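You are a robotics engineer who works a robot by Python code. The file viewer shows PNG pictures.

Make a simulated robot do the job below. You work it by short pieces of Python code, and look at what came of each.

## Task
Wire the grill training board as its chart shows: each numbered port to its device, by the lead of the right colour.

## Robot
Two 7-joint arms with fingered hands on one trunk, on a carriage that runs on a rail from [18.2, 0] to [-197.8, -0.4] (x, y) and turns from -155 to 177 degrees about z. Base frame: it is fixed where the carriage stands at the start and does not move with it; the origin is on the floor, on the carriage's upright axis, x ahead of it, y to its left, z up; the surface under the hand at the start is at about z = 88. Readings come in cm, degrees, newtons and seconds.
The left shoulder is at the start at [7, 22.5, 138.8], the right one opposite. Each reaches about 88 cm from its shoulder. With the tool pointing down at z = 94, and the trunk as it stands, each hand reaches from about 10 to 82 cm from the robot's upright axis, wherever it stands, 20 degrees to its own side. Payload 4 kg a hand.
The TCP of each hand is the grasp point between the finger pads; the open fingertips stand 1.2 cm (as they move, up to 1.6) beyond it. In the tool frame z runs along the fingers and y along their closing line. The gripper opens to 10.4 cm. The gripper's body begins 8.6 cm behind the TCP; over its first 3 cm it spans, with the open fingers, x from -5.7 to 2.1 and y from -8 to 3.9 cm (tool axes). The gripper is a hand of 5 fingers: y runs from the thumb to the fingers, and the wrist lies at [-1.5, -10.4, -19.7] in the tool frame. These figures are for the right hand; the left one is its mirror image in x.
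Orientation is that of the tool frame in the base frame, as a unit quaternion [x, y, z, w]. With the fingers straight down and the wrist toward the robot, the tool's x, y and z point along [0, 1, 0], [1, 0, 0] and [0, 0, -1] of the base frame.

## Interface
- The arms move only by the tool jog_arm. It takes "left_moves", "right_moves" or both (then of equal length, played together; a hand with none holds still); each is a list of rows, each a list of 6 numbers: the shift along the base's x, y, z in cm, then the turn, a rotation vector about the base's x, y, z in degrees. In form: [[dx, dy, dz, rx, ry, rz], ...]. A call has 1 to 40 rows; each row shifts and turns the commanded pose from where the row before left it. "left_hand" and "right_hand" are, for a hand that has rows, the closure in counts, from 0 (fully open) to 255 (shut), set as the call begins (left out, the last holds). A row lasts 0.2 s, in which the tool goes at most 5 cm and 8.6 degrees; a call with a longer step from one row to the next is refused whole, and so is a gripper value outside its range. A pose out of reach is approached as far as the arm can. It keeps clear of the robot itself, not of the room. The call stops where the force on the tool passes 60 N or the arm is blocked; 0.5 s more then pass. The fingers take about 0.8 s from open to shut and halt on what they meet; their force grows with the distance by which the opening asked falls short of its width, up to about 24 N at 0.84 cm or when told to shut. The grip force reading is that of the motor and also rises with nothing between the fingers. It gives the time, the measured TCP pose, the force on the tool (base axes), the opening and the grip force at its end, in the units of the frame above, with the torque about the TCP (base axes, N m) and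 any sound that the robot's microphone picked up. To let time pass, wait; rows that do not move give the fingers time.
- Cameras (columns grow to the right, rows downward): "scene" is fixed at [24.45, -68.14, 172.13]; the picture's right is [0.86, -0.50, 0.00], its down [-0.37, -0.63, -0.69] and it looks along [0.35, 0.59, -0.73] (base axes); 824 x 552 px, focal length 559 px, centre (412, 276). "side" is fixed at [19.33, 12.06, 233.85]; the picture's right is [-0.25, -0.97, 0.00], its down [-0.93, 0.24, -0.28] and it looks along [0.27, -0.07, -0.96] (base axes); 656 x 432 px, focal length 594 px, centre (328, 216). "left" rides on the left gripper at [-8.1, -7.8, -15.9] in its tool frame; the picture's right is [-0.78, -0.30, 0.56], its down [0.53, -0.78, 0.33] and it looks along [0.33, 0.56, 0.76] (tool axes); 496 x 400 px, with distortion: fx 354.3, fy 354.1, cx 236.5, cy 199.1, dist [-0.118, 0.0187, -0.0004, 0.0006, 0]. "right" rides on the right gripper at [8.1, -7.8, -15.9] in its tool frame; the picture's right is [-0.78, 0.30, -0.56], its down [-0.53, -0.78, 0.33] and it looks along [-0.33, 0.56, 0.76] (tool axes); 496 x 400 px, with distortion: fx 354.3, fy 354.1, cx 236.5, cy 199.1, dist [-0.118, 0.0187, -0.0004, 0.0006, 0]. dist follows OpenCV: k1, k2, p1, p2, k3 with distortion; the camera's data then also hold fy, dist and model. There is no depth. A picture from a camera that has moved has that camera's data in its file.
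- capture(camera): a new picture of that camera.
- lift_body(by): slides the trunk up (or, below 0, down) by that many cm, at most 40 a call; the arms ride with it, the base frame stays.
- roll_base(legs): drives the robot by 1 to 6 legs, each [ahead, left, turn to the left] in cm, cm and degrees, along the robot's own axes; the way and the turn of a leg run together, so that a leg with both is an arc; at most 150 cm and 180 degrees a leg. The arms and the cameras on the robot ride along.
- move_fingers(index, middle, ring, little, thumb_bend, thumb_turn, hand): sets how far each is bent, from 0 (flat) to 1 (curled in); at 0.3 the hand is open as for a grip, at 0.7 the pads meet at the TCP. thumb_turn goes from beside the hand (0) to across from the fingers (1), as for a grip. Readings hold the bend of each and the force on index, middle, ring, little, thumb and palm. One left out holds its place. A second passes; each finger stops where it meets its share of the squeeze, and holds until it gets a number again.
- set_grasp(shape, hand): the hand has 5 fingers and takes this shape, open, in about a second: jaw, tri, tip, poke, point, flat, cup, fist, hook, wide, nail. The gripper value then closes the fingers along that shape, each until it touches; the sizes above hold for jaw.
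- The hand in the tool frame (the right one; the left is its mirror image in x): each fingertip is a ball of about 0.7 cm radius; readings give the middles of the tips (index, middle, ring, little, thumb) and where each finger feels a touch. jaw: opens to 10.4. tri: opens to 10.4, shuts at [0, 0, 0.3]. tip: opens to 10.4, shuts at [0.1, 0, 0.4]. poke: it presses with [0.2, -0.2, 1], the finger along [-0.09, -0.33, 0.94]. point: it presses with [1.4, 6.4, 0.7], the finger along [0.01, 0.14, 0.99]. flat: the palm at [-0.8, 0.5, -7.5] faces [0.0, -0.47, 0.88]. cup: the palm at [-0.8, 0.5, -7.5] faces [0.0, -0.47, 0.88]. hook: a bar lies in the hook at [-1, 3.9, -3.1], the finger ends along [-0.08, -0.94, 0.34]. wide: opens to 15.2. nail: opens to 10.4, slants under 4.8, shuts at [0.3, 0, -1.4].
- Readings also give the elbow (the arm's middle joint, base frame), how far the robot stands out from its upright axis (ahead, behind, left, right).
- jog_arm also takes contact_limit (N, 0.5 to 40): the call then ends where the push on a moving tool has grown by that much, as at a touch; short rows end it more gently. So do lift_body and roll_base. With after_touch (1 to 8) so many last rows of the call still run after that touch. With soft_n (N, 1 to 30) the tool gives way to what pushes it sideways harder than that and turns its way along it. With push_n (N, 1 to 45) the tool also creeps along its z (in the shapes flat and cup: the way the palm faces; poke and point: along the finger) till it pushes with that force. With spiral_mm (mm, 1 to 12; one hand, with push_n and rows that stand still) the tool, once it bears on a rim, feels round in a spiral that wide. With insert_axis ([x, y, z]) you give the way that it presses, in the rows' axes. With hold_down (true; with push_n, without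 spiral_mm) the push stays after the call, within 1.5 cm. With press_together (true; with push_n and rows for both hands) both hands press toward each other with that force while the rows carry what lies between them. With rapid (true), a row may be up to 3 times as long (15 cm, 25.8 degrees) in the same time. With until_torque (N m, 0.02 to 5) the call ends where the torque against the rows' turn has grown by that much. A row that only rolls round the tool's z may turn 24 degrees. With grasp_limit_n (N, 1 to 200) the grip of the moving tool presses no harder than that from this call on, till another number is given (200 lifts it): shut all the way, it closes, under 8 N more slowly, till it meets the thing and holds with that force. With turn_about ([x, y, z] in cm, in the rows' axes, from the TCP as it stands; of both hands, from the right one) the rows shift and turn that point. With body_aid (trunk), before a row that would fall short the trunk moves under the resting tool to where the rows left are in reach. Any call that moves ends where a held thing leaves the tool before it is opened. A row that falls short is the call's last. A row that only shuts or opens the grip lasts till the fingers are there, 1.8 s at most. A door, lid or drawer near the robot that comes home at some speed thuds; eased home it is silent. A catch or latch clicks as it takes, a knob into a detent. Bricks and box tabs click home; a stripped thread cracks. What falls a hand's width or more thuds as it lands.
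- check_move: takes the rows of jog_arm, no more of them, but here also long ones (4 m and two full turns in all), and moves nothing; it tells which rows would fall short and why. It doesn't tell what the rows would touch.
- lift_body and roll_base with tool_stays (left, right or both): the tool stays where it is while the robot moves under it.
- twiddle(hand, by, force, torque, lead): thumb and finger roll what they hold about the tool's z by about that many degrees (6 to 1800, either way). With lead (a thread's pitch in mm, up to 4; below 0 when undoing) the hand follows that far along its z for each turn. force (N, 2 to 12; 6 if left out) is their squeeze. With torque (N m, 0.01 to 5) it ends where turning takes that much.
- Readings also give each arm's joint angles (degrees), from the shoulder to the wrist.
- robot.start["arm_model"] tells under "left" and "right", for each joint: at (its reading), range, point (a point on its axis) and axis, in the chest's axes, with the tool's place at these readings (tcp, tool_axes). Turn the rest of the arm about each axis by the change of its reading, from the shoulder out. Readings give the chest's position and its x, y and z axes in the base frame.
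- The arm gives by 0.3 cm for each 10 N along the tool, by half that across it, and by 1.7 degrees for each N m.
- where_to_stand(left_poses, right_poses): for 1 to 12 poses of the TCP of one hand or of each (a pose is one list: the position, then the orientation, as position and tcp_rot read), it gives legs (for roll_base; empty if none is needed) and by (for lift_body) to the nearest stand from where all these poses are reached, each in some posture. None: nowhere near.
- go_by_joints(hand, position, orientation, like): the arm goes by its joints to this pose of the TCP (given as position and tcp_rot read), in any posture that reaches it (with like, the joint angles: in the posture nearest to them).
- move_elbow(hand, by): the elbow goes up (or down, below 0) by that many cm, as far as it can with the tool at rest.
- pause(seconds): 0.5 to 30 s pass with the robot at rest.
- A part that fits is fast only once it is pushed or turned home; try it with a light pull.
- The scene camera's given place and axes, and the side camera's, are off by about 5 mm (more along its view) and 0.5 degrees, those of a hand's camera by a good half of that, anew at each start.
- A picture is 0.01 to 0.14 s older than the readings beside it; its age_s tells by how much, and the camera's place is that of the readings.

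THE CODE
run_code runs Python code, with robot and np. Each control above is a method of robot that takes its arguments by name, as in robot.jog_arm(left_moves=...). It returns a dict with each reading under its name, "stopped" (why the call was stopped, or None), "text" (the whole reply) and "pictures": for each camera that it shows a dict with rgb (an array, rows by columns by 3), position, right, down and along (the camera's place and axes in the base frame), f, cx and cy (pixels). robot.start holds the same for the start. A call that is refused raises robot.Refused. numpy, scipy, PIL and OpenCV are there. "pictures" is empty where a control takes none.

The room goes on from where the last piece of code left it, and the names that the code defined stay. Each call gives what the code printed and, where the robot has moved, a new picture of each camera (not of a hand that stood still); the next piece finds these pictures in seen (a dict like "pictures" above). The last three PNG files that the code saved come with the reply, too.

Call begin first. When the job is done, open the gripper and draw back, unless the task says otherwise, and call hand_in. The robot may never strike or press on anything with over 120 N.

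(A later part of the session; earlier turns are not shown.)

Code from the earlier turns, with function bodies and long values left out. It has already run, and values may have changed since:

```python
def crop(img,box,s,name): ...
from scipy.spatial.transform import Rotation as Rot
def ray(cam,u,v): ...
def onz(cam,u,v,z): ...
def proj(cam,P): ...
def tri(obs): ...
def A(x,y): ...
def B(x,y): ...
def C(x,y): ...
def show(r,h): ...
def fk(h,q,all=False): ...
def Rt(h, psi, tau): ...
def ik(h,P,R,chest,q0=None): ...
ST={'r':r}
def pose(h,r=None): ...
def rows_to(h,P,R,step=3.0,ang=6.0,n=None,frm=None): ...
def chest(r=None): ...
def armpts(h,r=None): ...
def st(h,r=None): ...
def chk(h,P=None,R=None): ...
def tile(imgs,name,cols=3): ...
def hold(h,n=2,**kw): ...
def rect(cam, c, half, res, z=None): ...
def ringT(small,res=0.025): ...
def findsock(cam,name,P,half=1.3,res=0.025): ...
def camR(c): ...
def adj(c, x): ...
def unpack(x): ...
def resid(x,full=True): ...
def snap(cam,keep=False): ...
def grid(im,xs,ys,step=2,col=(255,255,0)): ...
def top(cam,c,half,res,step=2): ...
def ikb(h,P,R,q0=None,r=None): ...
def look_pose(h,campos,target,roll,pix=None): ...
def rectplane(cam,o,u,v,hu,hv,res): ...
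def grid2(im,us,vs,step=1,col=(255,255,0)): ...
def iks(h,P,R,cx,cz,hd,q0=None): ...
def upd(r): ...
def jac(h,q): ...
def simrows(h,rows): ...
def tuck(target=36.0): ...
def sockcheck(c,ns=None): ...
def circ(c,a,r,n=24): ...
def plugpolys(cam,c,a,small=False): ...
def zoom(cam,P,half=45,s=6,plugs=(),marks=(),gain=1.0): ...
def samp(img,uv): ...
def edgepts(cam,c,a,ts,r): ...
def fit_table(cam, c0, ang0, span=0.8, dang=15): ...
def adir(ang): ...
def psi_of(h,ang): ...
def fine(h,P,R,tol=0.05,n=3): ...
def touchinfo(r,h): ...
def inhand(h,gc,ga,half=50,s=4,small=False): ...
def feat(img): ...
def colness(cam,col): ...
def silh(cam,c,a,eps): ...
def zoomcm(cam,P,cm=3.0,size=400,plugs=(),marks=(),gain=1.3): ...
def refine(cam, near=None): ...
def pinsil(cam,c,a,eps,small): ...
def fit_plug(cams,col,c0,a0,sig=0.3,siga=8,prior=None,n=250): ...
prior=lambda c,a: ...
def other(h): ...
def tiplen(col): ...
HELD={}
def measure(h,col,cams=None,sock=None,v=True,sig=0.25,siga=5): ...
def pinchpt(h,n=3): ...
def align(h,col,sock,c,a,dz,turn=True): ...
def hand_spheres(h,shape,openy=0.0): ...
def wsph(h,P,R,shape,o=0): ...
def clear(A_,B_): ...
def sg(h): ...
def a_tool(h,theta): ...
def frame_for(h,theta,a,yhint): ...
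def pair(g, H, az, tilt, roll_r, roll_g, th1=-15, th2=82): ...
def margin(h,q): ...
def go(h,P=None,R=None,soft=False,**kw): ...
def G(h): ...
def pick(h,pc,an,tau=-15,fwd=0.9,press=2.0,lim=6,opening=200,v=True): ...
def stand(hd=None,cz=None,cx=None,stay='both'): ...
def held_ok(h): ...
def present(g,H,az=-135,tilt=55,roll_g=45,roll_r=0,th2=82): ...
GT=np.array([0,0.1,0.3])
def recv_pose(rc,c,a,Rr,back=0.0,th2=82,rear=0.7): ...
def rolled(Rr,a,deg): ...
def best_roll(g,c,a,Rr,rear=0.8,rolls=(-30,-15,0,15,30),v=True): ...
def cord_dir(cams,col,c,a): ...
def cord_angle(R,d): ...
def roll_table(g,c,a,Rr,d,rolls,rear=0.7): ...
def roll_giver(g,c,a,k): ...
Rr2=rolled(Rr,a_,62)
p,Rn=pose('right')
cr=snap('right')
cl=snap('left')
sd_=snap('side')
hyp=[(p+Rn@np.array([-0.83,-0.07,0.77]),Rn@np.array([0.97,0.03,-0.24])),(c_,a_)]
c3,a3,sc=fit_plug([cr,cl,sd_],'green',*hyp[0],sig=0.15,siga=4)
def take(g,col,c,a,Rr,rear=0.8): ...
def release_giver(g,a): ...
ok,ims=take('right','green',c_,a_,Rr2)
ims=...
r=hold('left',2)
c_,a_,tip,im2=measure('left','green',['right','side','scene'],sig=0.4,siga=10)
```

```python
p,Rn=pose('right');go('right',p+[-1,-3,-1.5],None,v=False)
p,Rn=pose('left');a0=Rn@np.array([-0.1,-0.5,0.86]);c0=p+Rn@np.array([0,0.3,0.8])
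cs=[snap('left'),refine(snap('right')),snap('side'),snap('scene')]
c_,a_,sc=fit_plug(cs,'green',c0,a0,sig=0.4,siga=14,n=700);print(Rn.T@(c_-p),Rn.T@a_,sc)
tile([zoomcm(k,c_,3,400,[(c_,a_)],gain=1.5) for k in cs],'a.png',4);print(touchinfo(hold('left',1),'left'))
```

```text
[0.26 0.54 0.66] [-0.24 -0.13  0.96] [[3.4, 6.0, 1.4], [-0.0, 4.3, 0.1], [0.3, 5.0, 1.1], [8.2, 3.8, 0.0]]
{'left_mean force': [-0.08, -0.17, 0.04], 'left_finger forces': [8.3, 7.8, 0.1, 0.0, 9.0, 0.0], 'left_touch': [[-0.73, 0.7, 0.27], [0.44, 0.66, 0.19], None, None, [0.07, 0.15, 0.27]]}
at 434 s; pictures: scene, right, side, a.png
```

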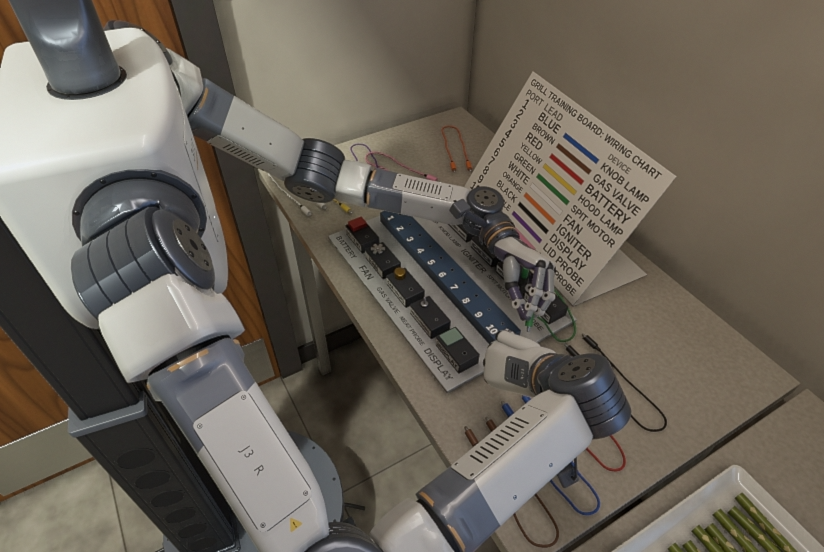

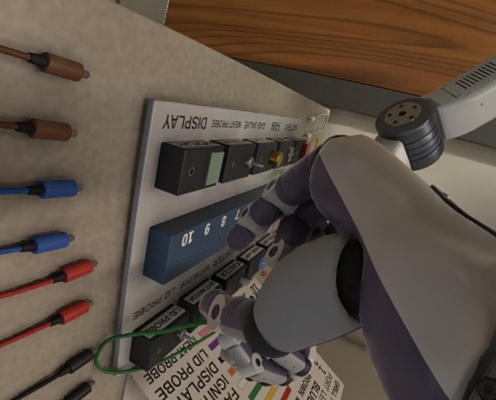

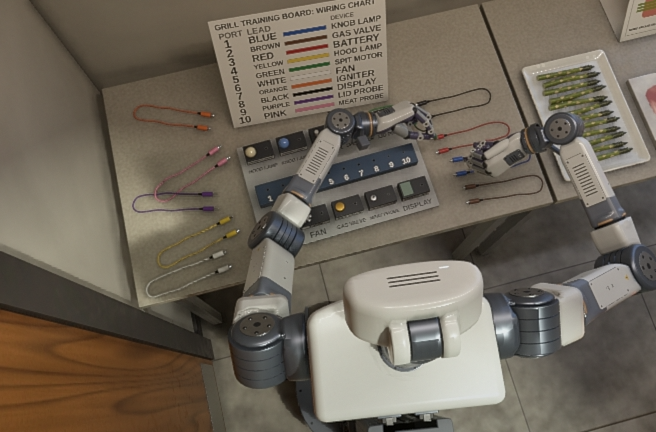

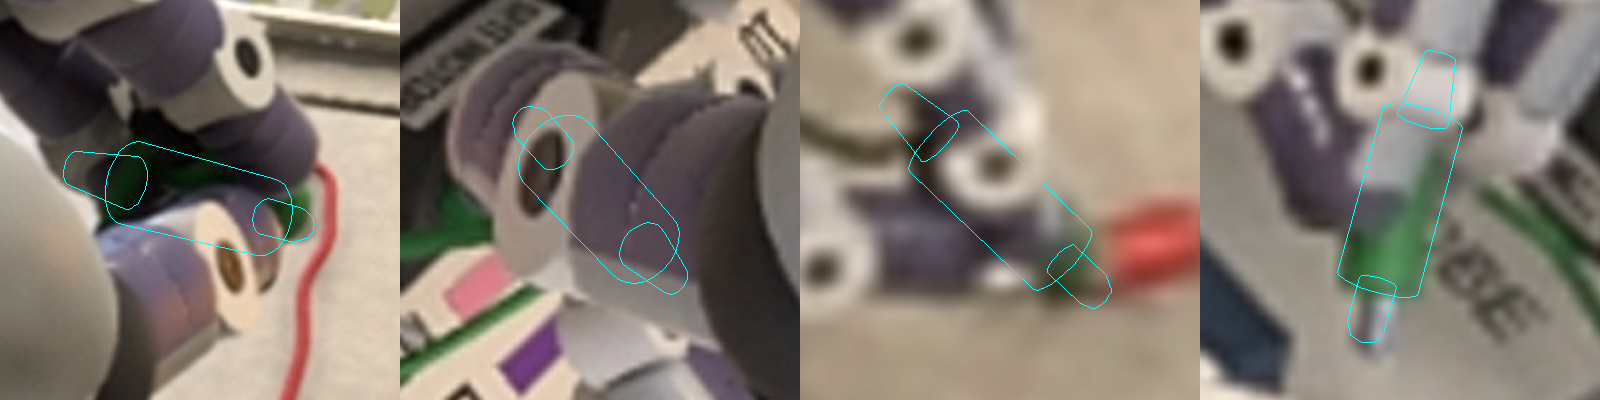

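```python
def Ry(d): return Rot.from_euler('y',d,degrees=True).as_matrix()
go('right',(66,-42,104),Rt('right',70,-20),v=False)
go('left',(74,-18,109),Ry(-20)@Rt('left',15,0),step=2,ang=5);held_ok('left')
tg=pose('left')[0]
for roll in range(-60,61,30):
    P,R=look_pose('right',np.array([68,-46,108.]),tg,roll,pix=(135,170));print(roll,P,R[:,2],*ikb('right',P,R))
```

```text
left p [ 73.97 -17.84 109.16] z [ 0.34  0.   -0.94] y [ 0.91 -0.26  0.33] F [-0.6, -0.1, 0.7] w 0.07 gf 14.0 q [52.0, 1.0, -64.1, 96.5, -3.0, -92.3, 56.7] elb [54.89, 15.8, 112.54] stop: None
left gf 14.0 touch [[-0.71, 0.84, 0.27], [0.46, 0.63, 0.11], None, None, [0.19, 0.24, 0.19]]
-60 [ 77.32 -29.88 112.35] [ 0.48  0.79 -0.38] [  51.23   25.78  -15.85   41.94  123.01 -102.74 -130.77] 0.0012619368428594224 [ 43.87 -41.21 115.08] [ 74.07 -51.93 114.35]
-30 [ 78.37 -29.97 108.98] [ 0.24  0.84 -0.48] [  64.95   17.83   -0.13    7.37   99.43 -111.29 -118.53] 0.37287026085762587 [ 49.31 -38.11 121.01] [ 76.   -52.08 110.04]
0 [ 77.64 -29.67 105.53] [-0.02  0.9  -0.44] [  60.97   17.1     3.39    7.03   98.32 -108.13  -92.38] 1.8255066862946587 [ 48.55 -37.69 118.89] [ 74.44 -51.28 105.76]
30 [ 75.31 -29.08 102.94] [-0.22  0.93 -0.28] [  56.57   16.69    7.21    7.06   95.94 -105.74  -66.41] 1.3801925236004349 [ 47.44 -37.42 116.66] [ 72.29 -50.74 101.42]
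60 [ 72.02 -28.34 101.89] [-0.32  0.95 -0.03] [ 42.64  19.3   -6.43  26.96 114.53 -98.69 -30.99] 0.0020391459615463985 [ 42.37 -37.68 110.59] [ 69.21 -50.25  98.37]
at 443 s; pictures: scene, right, left, side
```

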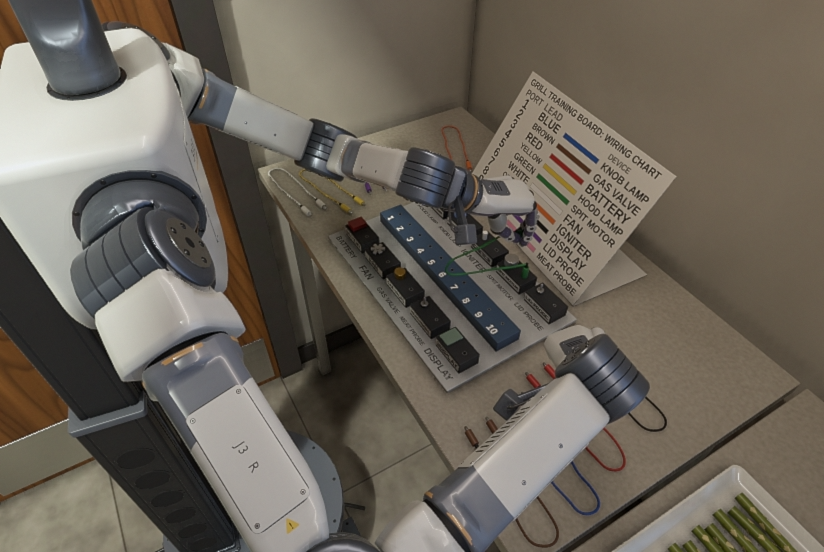

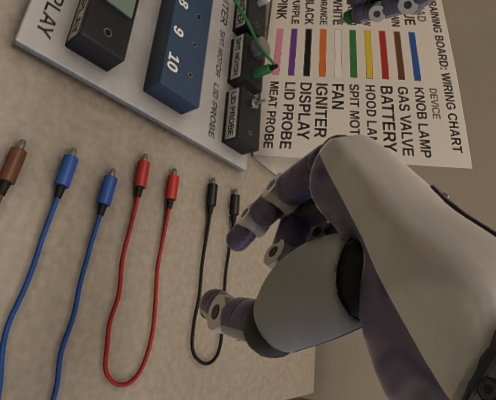

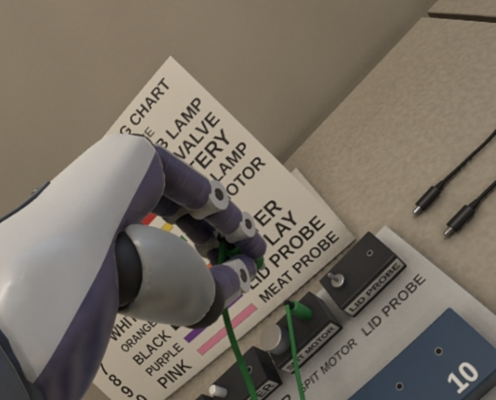

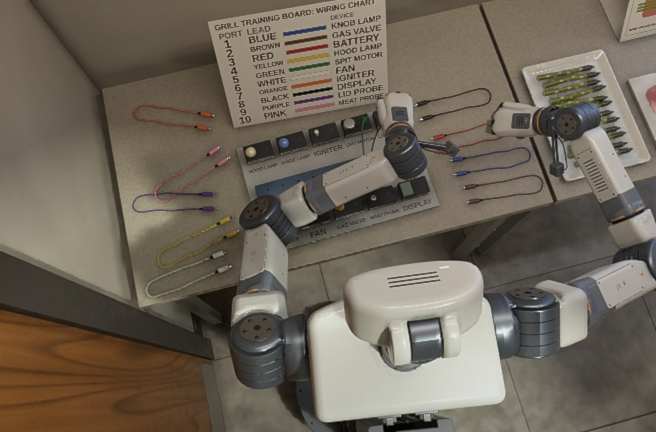

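```python
r=hold('left',2,left_hand=255,grasp_limit_n=8);print(r['left_grip_force'],touchinfo(r,'left'))
def find_look(h,cp,tg,rolls=range(-90,91,30),pix=None,zmin=98,v=False):
    best=None;Rn=pose(h)[1]
    for roll in rolls:
        P,R=look_pose(h,np.array(cp,float),tg,roll,pix=pix or ((135,170) if h=='right' else (340,170)));q,e,el,wr=ikb(h,P,R)
        A_=wsph(h,P,R,'tip',1);low=(A_[0][:,2]-A_[1]).min()
        cost=10*e+max(0,25-margin(h,q))+max(0,zmin-low)*5+(max(0,el[1]-37)*3 if h=='left' else 0)+np.degrees(Rot.from_matrix(R@Rn.T).magnitude())*0.1
        if v: print(roll,np.round(q),round(e,1),el,round(low,1),round(cost,1))
        if best is None or cost<best[0]: best=(cost,P,R,q,el)
    return best
b=find_look('right',(61,-42,108),tg,v=True)
go('right',b[1],b[2]);hold('right')
p,Rn=pose('left');cs=[snap('left'),refine(snap('right')),snap('side'),snap('scene')]
a0=Rn@np.array([-0.1,-0.3,0.95]);c0=p+Rn@np.array([0,0.6,0.6])
c_,a_,sc=fit_plug(cs,'green',c0,a0,sig=0.4,siga=14,n=600);print(Rn.T@(c_-p),Rn.T@a_,sc)
tile([zoomcm(k,c_,3,400,[(c_,a_)],gain=1.5) for k in cs]+[zoomcm(k,c_,3,400,gain=1.8) for k in cs],'a.png',4);print(touchinfo(hold('left',1),'left'))
```

```text
8.3 {'left_mean force': [-0.06, 0.12, -0.37], 'left_finger forces': [8.1, 8.7, 0.0, 0.0, 4.5, 0.1], 'left_touch': [[-0.6, 0.92, 0.5], [0.55, 0.75, 0.01], None, None, [0.13, 0.2, 0.19]]}
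-90 [  21.   26.    5.   94.  110.  -82. -146.] 0.0 [ 31.28 -39.86 104.96] 105.4 7.9
-60 [  27.   26.    1.   80.  114.  -83. -124.] 0.0 [ 34.42 -40.48 106.72] 105.5 6.3
-30 [  32.   24.   -0.   67.  117.  -84. -103.] 0.0 [ 36.76 -39.74 107.56] 105.7 5.8
0 [ 33.  21.   1.  57. 116. -85. -82.] 0.0 [ 37.7  -38.37 107.3 ] 101.5 6.7
30 [ 29.  19.   3.  55. 115. -84. -57.] 0.0 [ 36.45 -36.88 105.74] 96.9 14.1
60 [ 21.  17.   5.  62. 114. -79. -29.] 0.0 [ 32.8  -35.51 103.36] 93.9 31.4
90 [ 11.  17.   5.  74. 112. -73.   4.] 0.0 [ 27.7  -34.67 101.5 ] 93.2 36.9
right p [ 75.47 -29.45 110.24] z [ 0.54  0.7  -0.46] y [-0.1  0.6  0.8] F [0.8, 0.2, 0.3] w 2.17 gf 0.0 q [32.9, 31.4, -12.4, 67.0, 128.3, -78.0, -107.2] elb [35.75, -43.0, 109.29] stop: None
[0.14 0.66 0.83] [-0.15  0.06  0.99] [[5.1, 4.3, 1.7], [4.9, 1.6, 0.6], [0.0, 4.8, 1.2], [1.1, 5.9, 1.3]]
{'left_mean force': [-0.2, 0.13, -0.32], 'left_finger forces': [7.7, 9.9, 0.1, 0.0, 3.5, 0.0], 'left_touch': [[-0.68, 0.89, 0.35], [0.51, 0.74, -0.07], None, None, [0.1, 0.11, 0.2]]}
at 448 s; pictures: scene, right, side, a.png
```

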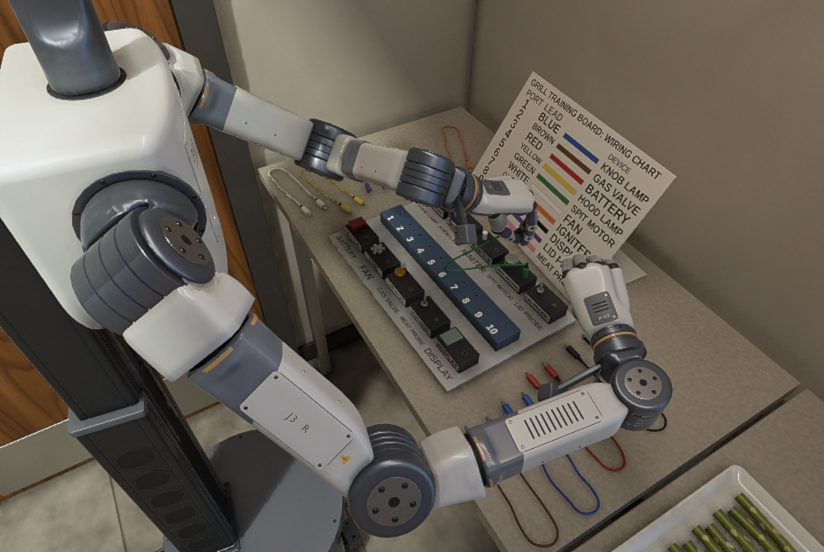

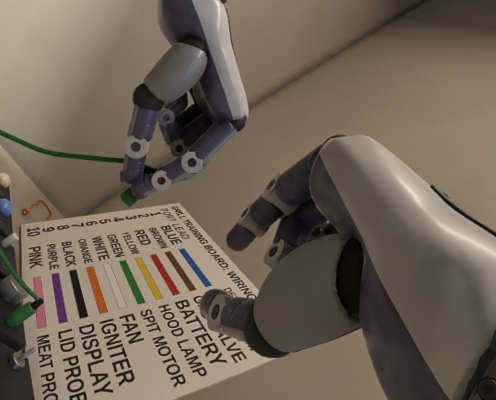

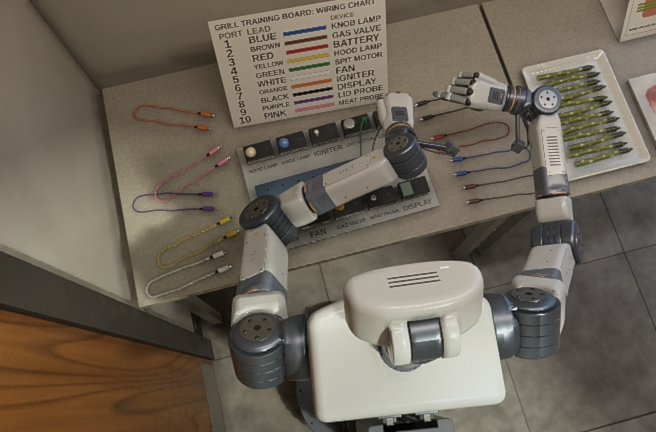

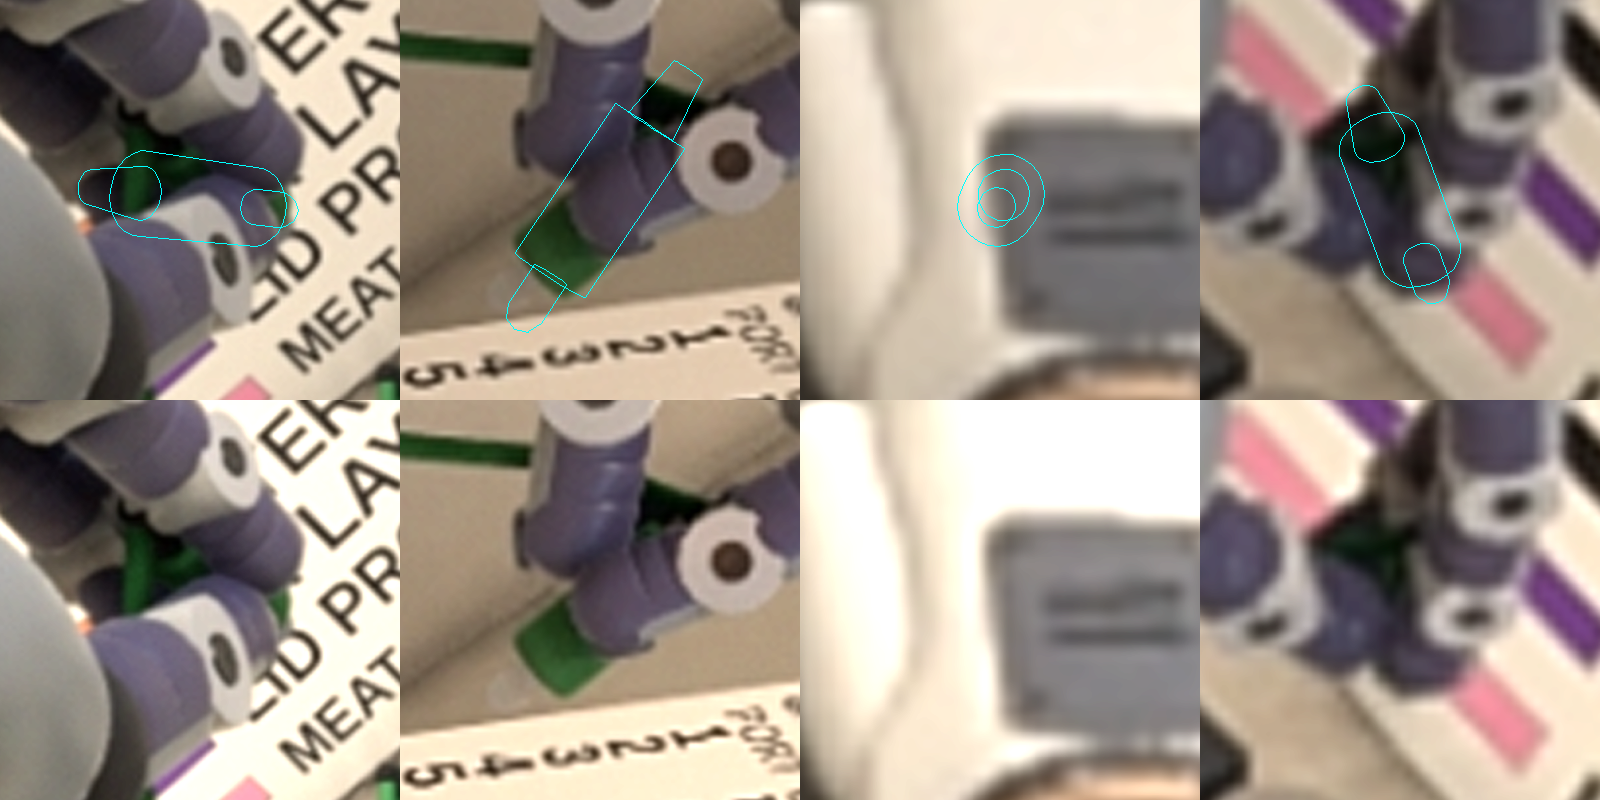

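```python
def to_tool(cam,p,R):
    d=dict(cam);d['position']=R.T@(cam['position']-p)
    for k in('right','down','along'): d[k]=R.T@cam[k]
    return d
TV=[to_tool(cs[1],p,Rn)]
for psi in [55,85]:
    go('left',(74,-16,109),Ry(-10)@Rt('left',psi,0),step=2,ang=5,v=False);hold('left');p,Rn=pose('left');TV.append(to_tool(refine(snap('right')),p,Rn))
print(touchinfo(ST['r'],'left'))
gc,ga,sc=fit_plug(TV,'green',np.array([0,0.7,0.7]),np.array([0,-0.22,0.975]),sig=0.3,siga=12,n=500);print(gc,ga,sc)
tile([zoomcm(k,gc,3,400,[(gc,ga)],gain=1.6) for k in TV+[to_tool(snap('left'),p,Rn)]],'a.png',4)
```

```text
{'left_mean force': [-0.13, -0.03, 0.22], 'left_finger forces': [7.9, 9.6, 0.0, 0.0, 3.6, 0.0], 'left_touch': [[-0.71, 0.92, 0.23], [0.54, 0.82, -0.13], None, None, [-0.07, 0.22, 0.2]]}
[0.44 0.72 0.97] [-0.14 -0.08  0.99] [[5.1, 2.5, 1.9], [7.6, 1.6, -0.0], [9.3, 2.0, 1.9]]
at 455 s; pictures: scene, left, side, a.png
```

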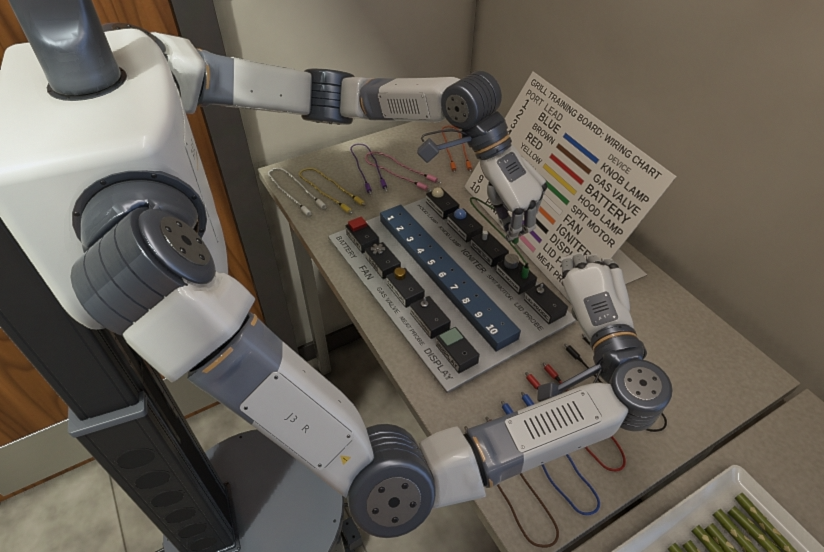

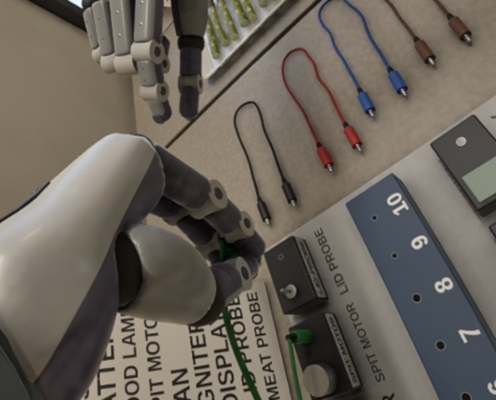

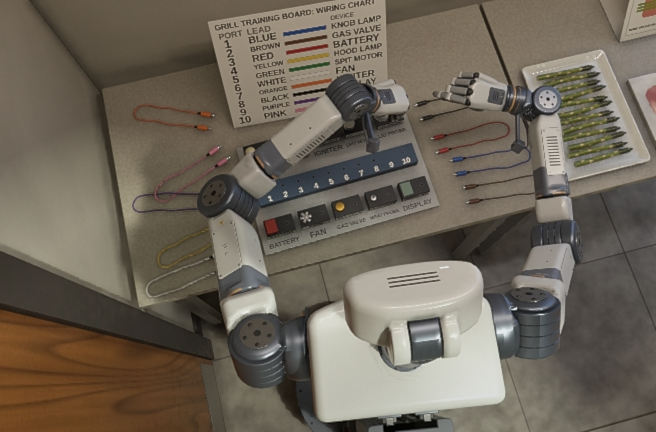

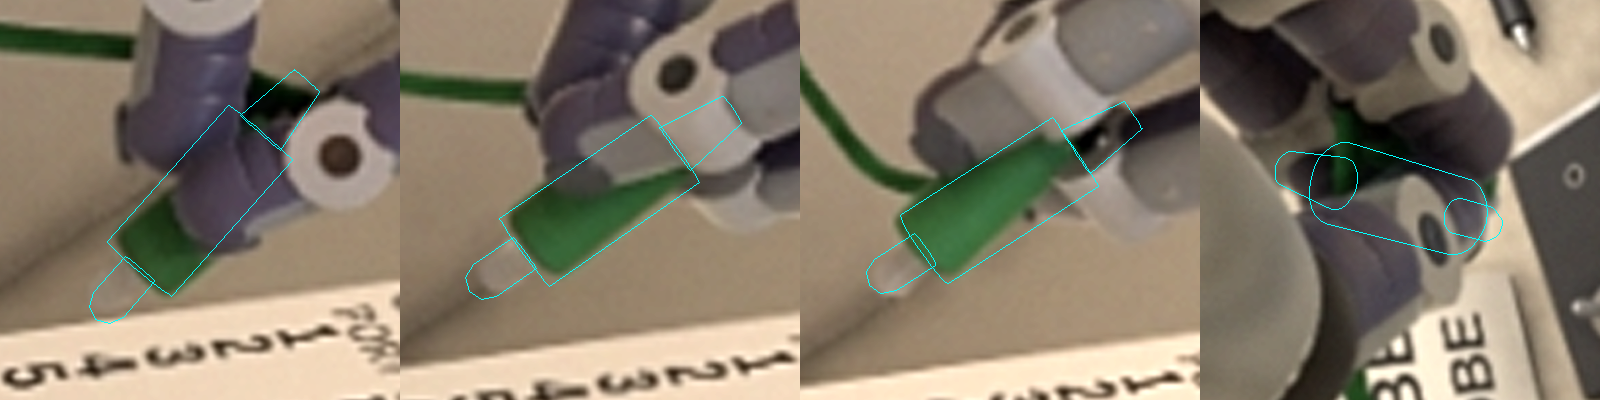

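```python
HELD['left']=(np.array([0.1,0.75,0.9]),np.array([-0.1,-0.05,0.99]))
H=np.array([69,-11,103.]);a,Pg,Rg,Pr,Rr=pair('right',H,-135,55,20,10)
go('right',(64,-32,106),Rt('right',100,-40),v=False)
go('left',H-Rr@HELD['left'][0],Rr,step=2,ang=5);held_ok('left')
go('right',Pg-6*Rg[:,2]+2*a+[0,0,1],Rg);hold('right')
p,Rn=pose('left');cs=[snap('left'),refine(snap('right')),snap('side'),snap('scene')]
c_,a_,sc=fit_plug(cs[1:],'green',p+Rn@HELD['left'][0],Rn@HELD['left'][1],sig=0.4,siga=14,n=600);print(Rn.T@(c_-p),Rn.T@a_,sc)
tile([zoomcm(k,c_,3,400,[(c_,a_)],gain=1.5) for k in cs]+[zoomcm(k,c_,3,400,gain=1.6) for k in cs],'a.png',4)
```

```text
left p [ 69.06  -9.86 103.33] z [-0.49 -0.55 -0.68] y [ 0.52 -0.81  0.28] F [0.4, -0.1, 0.1] w 0.02 gf 7.9 q [36.6, 22.5, -38.9, 83.8, 96.1, -61.5, -16.2] elb [49.65, 29.79, 108.53] stop: None
left gf 7.9 touch [[-0.7, 0.9, 0.09], [0.52, 0.78, -0.26], None, None, [0.05, 0.28, 0.24]]
right p [ 63.06 -15.46 106.63] z [ 0.65  0.42 -0.63] y [-0.63  0.76 -0.15] F [0.0, 1.1, 0.8] w 2.17 gf 0.1 q [29.2, 42.2, -32.7, 115.5, 90.7, -71.1, -114.3] elb [31.75, -47.04, 110.88] stop: None
[0.89 0.49 0.64] [-0.41  0.17  0.89] [[15.3, 5.0, -0.0], [0.2, 4.4, 1.4], [0.0, 8.3, -1.3]]
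at 464 s; pictures: scene, right, left, side, a.png
```

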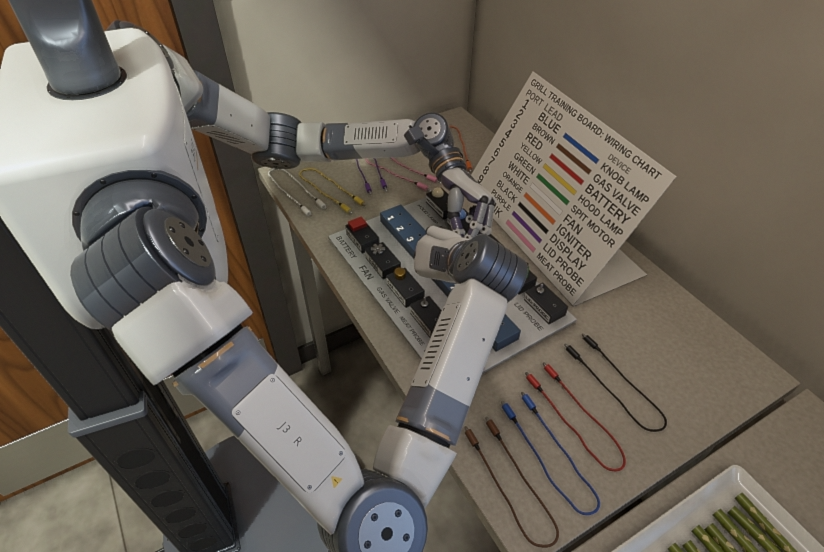

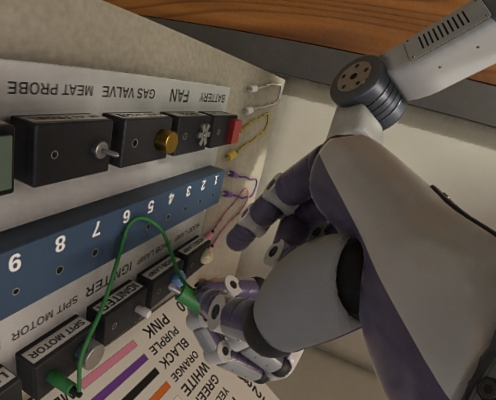

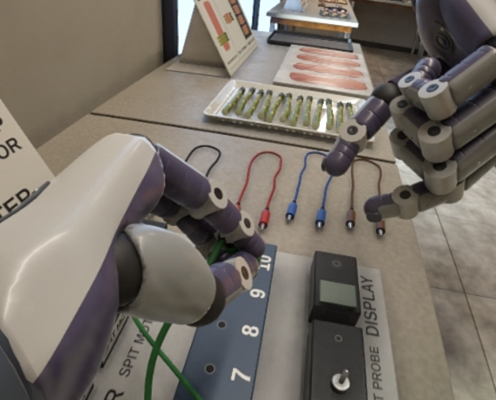

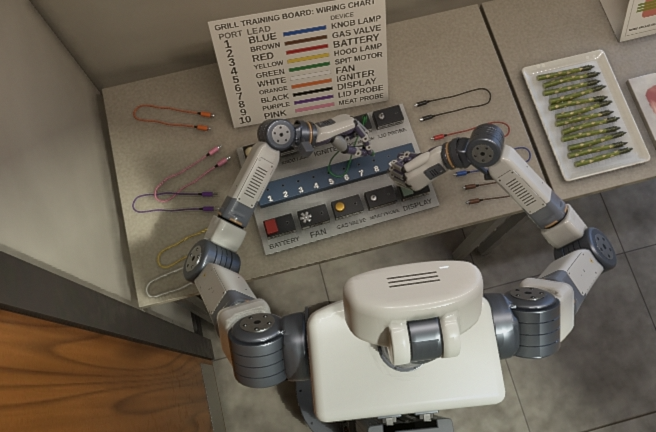

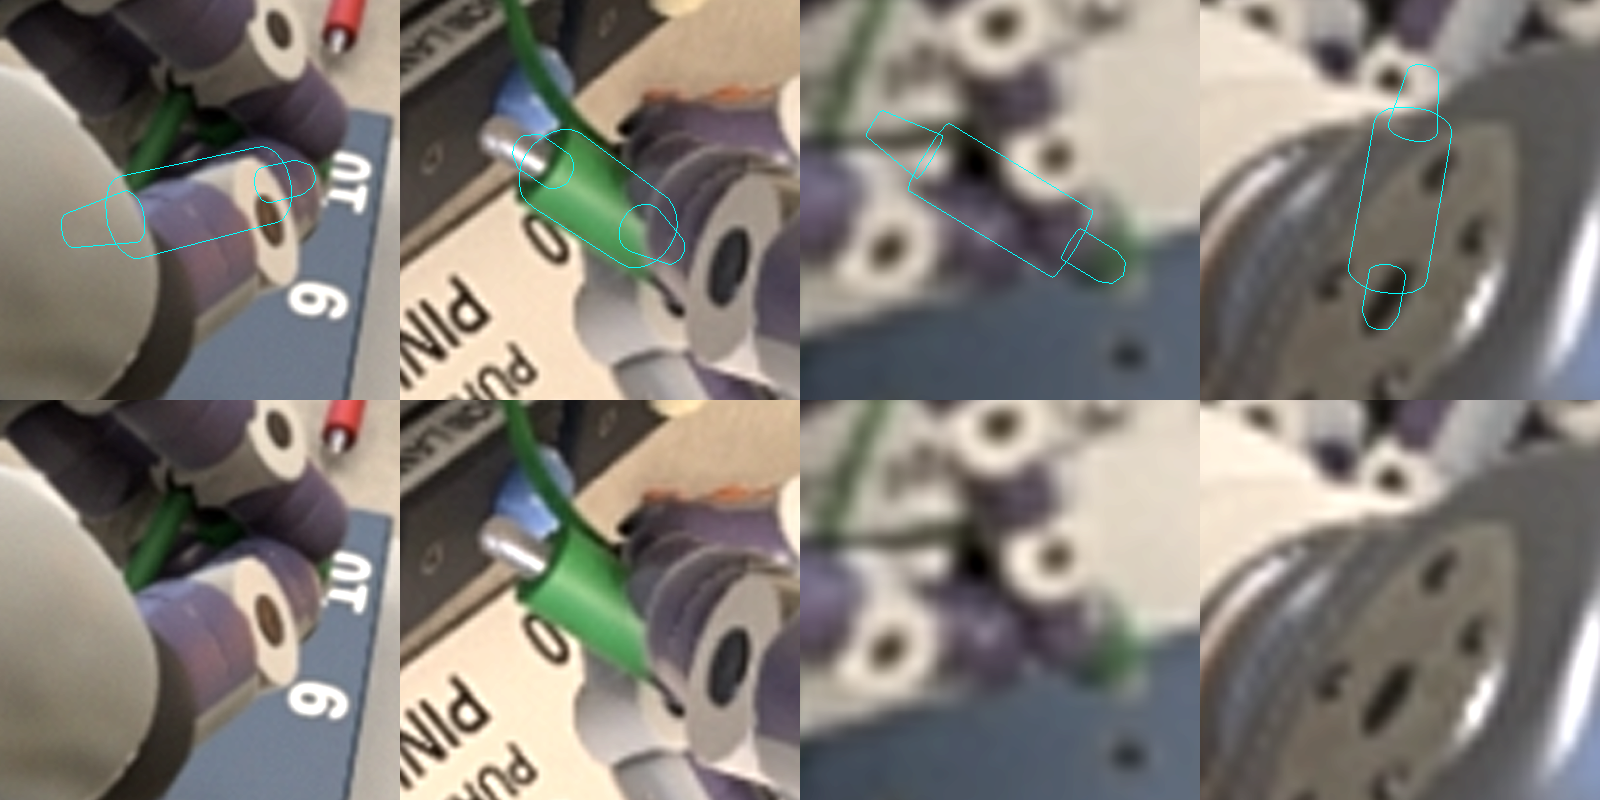

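```python
cur=[to_tool(k,p,Rn) for k in cs]
for nm,views in [('all',TV+cur[1:3]),('now',cur[1:3])]:
    res=[]
    for ax_,ay_ in [(0.4,-0.2),(0.55,-0.35),(0.3,-0.4),(0.5,0.0)]:
        a0=np.array([ax_,ay_,np.sqrt(1-ax_**2-ay_**2)]);c0=np.array([-0.08,0.85,-0.05])+0.8*a0
        gc,ga,sc=fit_plug(views,'green',c0,a0,sig=0.3,siga=10,n=150,prior=lambda c,a:0.5*(np.linalg.norm(np.cross(np.array([-0.08,0.85,-0.05])-c,a))/0.2)**2);res.append((np.sum(sc),gc,ga))
        print(nm,round(np.sum(sc),1),gc,ga)
    if nm=='all': _,gc1,ga1=max(res,key=lambda t:t[0])
tile([zoomcm(k,gc1,3,330,[(gc1,ga1)],gain=1.6) for k in TV+cur[:3]],'a.png',6)
```

```text
all 51.1 [-0.05  0.99  0.88] [ 0.31 -0.26  0.91]
all 51.2 [-0.05  0.99  0.88] [ 0.33 -0.27  0.9 ]
all 51.1 [-0.05  0.99  0.88] [ 0.31 -0.26  0.91]
all 50.7 [-0.04  0.98  0.87] [ 0.33 -0.26  0.91]
now 23.7 [0.26 0.86 0.66] [ 0.16 -0.16  0.97]
now 22.0 [0.47 0.72 0.57] [ 0.79 -0.33  0.52]
now 23.7 [0.26 0.86 0.66] [ 0.16 -0.16  0.97]
now 23.7 [0.26 0.86 0.66] [ 0.17 -0.16  0.97]
at 464 s; pictures: a.png
```

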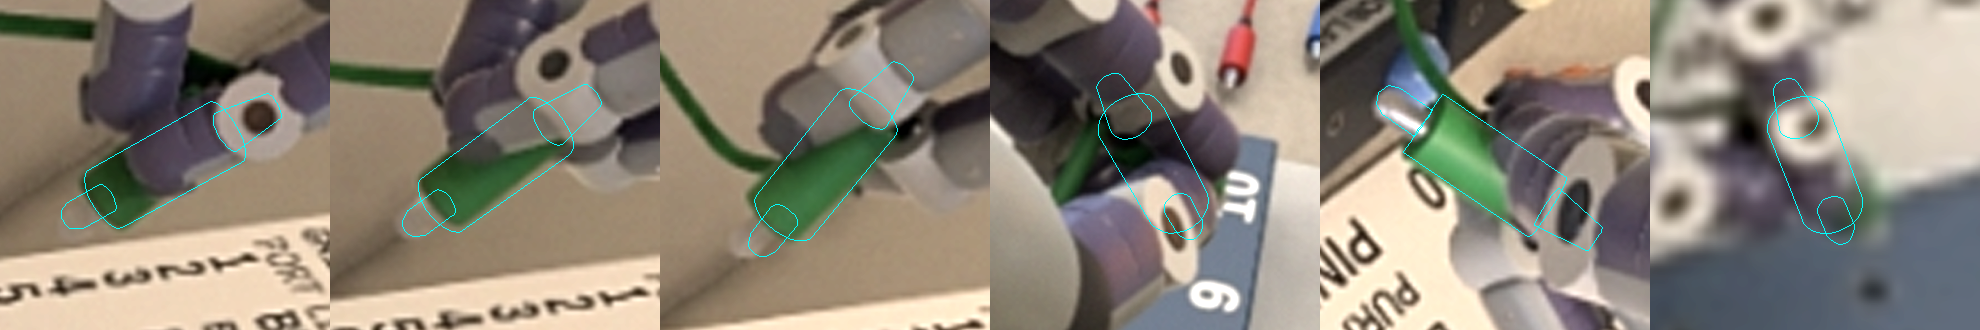

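```python
WV=[cs[1]];c0=p+Rn@gc1;a0=Rn@np.array([0.25,-0.24,0.93]);a0/=np.linalg.norm(a0);print(c0,a0)
for cp in [(48,-22,106),(60,-36,103)]:
    b=find_look('right',cp,c0,rolls=range(-120,61,30),pix=(120,200));A_=wsph('right',b[1],b[2],'tip',0.6)
    print(b[0],b[1],np.round(b[3]),'clr',clear(A_,wsph('left',p,Rn,'tri',0)))
    if clear(A_,wsph('left',p,Rn,'tri',0))>1.5:
        pr,Rq=pose('right');mids=[clear(wsph('right',pr+(b[1]-pr)*t,Rot.from_rotvec(Rot.from_matrix(b[2]@Rq.T).as_rotvec()*t).as_matrix()@Rq,'tip',0.6),wsph('left',p,Rn,'tri',0)) for t in np.linspace(0,1,8)];print(np.round(mids,1))
        if min(mids)>1.2: go('right',b[1],b[2],v=False);hold('right');WV.append(refine(snap('right')))
c_,a_,sc=fit_plug(WV,'green',c0,a0,sig=0.3,siga=10,n=400);print(c_,a_,Rn.T@(c_-p),Rn.T@a_,sc)
tile([zoomcm(k,c_,3,400,[(c_,a_)],gain=1.6) for k in WV+[snap('scene'),snap('side')]],'a.png',5)
```

```text
[ 69.12 -11.14 103.07] [-0.41 -0.26 -0.87]
8.960115297233976 [ 66.92 -19.28 105.61] [ -5.  26. -10. 116.  91. -25. -76.] clr 6.024941511539611
[6.1 5.7 5.4 5.2 5.2 5.3 5.6 6. ]
4.322232864052748 [ 71.96 -21.24 105.17] [  28.   20.   -8.   66.  120.  -87. -105.] clr 7.527247777016393
[6.1 6.1 6.2 6.4 6.6 6.9 7.2 7.5]
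[ 69.08 -11.23 103.17] [-0.44 -0.39 -0.81] [-0.15  1.07  0.88] [ 0.16 -0.14  0.98] [[12.6, 5.4, 0.7], [10.6, 6.2, -0.5], [13.1, 5.2, -0.1]]
at 470 s; pictures: scene, right, side, a.png
```

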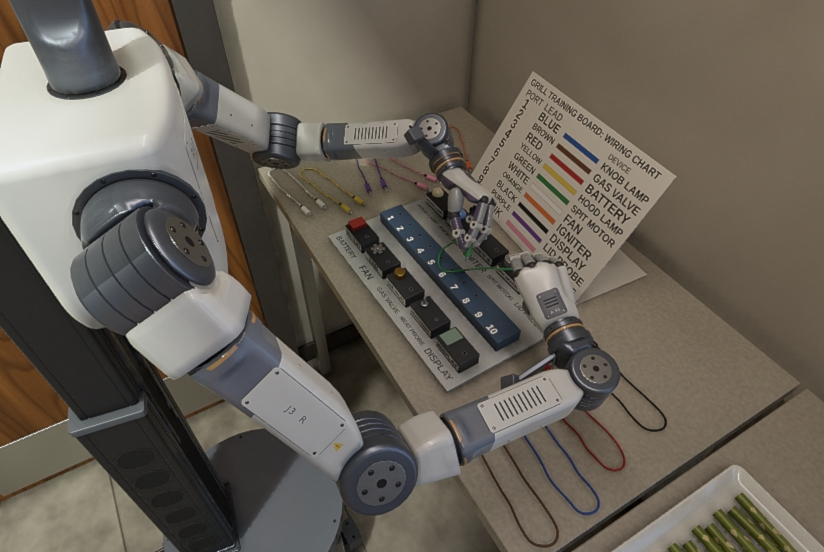

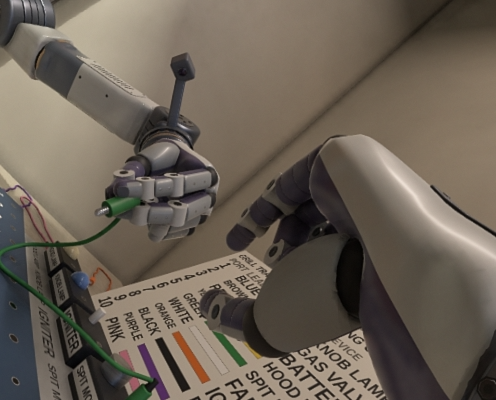

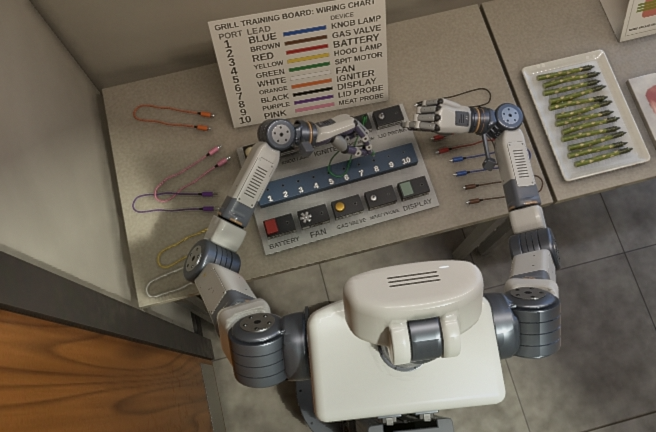

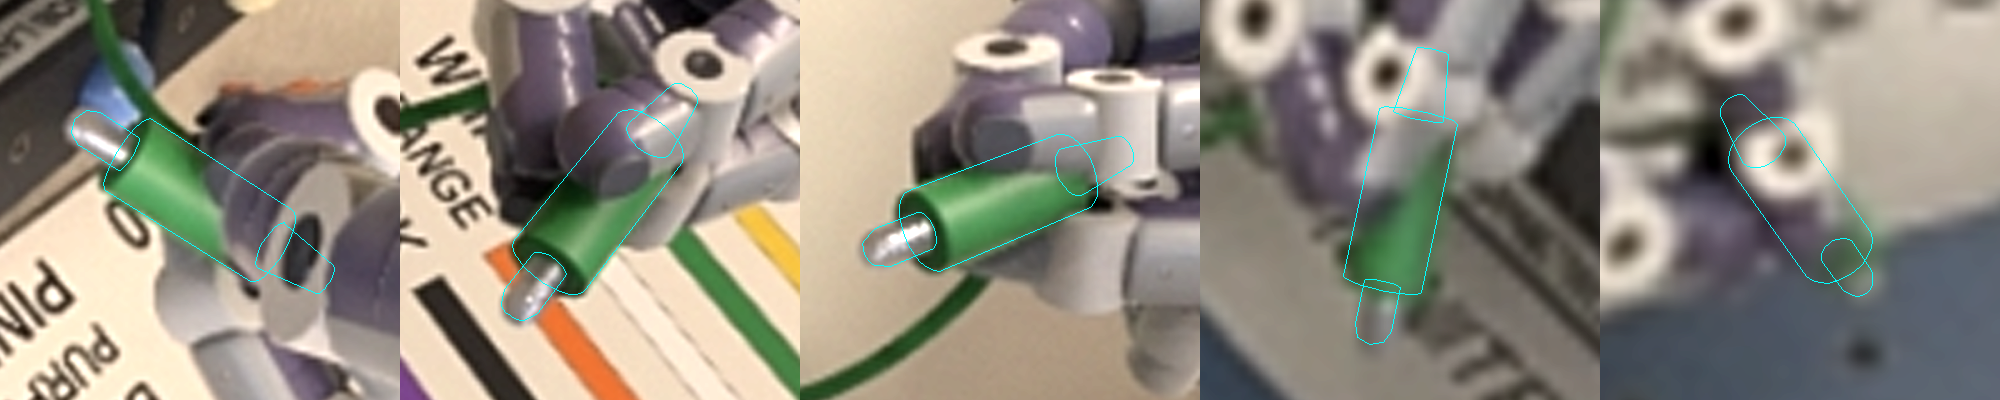

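```python
HELD['left']=(Rn.T@(c_-p),Rn.T@a_)
BL_=wsph('left',p,Rn,'tri',-0.6);g='right'
az=np.degrees(np.arctan2(a_[1],a_[0]));tilt=np.degrees(np.arccos(-a_[2]));print(az,tilt)
for th1 in(-15,-5):
  for rg_ in range(-30,61,30):
    _,_,Rg,_,_=pair('right',c_,az,tilt,0,rg_,th1=th1);Pg=c_+1.0*a_-Rg@np.array([0.03,-0.1,0.45]);A_=wsph(g,Pg,Rg,'tip',0.6)
    q,e,el,wr=ikb(g,Pg,Rg);print(th1,rg_,'clr %.2f %.2f'%(clear(A_,BL_),clear(wsph(g,Pg,Rg,'tip',0),BL_)),'low %.1f'%(A_[0][:,2]-A_[1]).min(),A_[0][-1],np.round(q),round(e,1))
```

```text
-138.41427919157996 35.727581187286006
-15 -30 clr 0.44 0.27 low 94.9 [ 67.63 -31.35  97.11] [  38.   20.  -32.   62.  120.  -99. -157.] 0.0
-15 0 clr 0.15 0.17 low 98.4 [ 60.05 -30.08 100.59] [  21.   27.  -24.   97.   99.  -70. -145.] 0.0
-15 30 clr -0.05 0.02 low 99.6 [ 53.33 -25.14 101.84] [ 40.  49. -70. 118.  41. -21. -80.] 0.0
-15 60 clr 0.09 0.01 low 98.4 [ 49.27 -17.86 100.55] [ 18.  30. -58. 121. -15. -51. -62.] 0.0
-5 -30 clr 0.43 0.26 low 98.0 [ 68.41 -31.95 100.24] [  43.   22.  -40.   63.  121.  -98. -151.] 0.0
-5 0 clr 0.15 0.17 low 101.6 [ 60.03 -30.09 103.86] [  29.   32.  -34.   97.   99.  -68. -133.] 0.0
-5 30 clr -0.07 0.01 low 101.1 [ 52.83 -24.3  104.97] [ 40.  45. -64. 119.  47. -36. -79.] 0.0
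-5 60 clr 0.08 0.01 low 99.8 [ 48.73 -16.11 103.26] [ 23.  26. -58. 122.  -7. -64. -61.] 0.0
at 470 s; pictures: none, as the robot has not moved
```

```python
_,_,Rg,_,_=pair('right',c_,az,tilt,0,-15,th1=-10);Pg=c_+1.0*a_-Rg@np.array([0.03,-0.1,0.45])
go(g,Pg-4*Rg[:,2]+1.5*a_,Rg,step=2,v=False);go(g,Pg+0.6*a_,Rg,step=0.7,v=False);fine(g,Pg,Rg);print(touchinfo(ST['r'],g))
ims=[zoomcm(snap('right'),c_,3,400,[(c_,a_)],gain=1.6)]
r=hold(g,8,right_hand=255,grasp_limit_n=4);print(r['right_grip_force'],touchinfo(r,'right'),touchinfo(r,'left'))
pg,Rq=pose(g);HELD[g]=(Rq.T@(c_-pg),Rq.T@a_)
ims.append(zoomcm(snap('right'),c_,3,400,[(c_,a_)],gain=1.6));tile(ims,'a.png')
for th2,rear in [(70,0.5),(70,0.6),(62,0.55),(110,0.55)]:
    row=[]
    for rel in range(-120,91,15):
        a=np.array([0,0,-1.]);Rr=frame_for('left',th2,a,np.array([1,0,0.]));Pr=-rear*a-Rr@GT
        Rg_=frame_for('right',-15,a,-Rot.from_rotvec(-a*np.radians(rel)).as_matrix()@np.array([1,0,0.]));Pg_=0.9*a-Rg_@np.array([0,-0.1,0.68])
        row.append(min(clear(wsph('right',Pg_,Rg_,'tip'),wsph('left',Pr,Rr,'tri',o)) for o in(-0.1,0.4,0.9)))
    print(th2,rear,np.round(row,2))
print(list(range(-120,91,15)))
```

```text
{'right_finger forces': [0.0, 0.1, 0.0, 0.0, 0.0, 0.0]}
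3.7 {'right_mean force': [-0.21, -0.03, 0.05], 'right_finger forces': [4.2, 0.0, 0.0, 0.0, 4.1, 0.1], 'right_touch': [[0.06, 0.5, 0.51], None, None, None, [-0.03, -0.64, 0.46]]} {'left_mean force': [0.17, -0.05, -0.27], 'left_finger forces': [4.8, 6.2, 0.0, 0.2, 0.1, 0.0], 'left_touch': [[-0.63, 0.91, -0.12], [0.57, 0.84, -0.18], None, None, None]}
70 0.5 [ 0.07  0.2   0.17 -0.01 -0.17 -0.29 -0.36 -0.35 -0.28 -0.16 -0.05  0.15  0.23  0.16  0.  ]
70 0.6 [ 0.16  0.28  0.24  0.07 -0.08 -0.2  -0.26 -0.25 -0.19 -0.06  0.04  0.23  0.33  0.24  0.09]
62 0.55 [ 0.12  0.24  0.13 -0.04 -0.21 -0.34 -0.41 -0.42 -0.35 -0.23 -0.12  0.07  0.28  0.13 -0.03]
110 0.55 [ 0.03  0.16  0.32  0.49  0.39  0.27  0.19  0.16  0.16 -0.01 -0.15 -0.25 -0.31 -0.29 -0.22]
[-120, -105, -90, -75, -60, -45, -30, -15, 0, 15, 30, 45, 60, 75, 90]
at 478 s; pictures: scene, right, side, a.png
```

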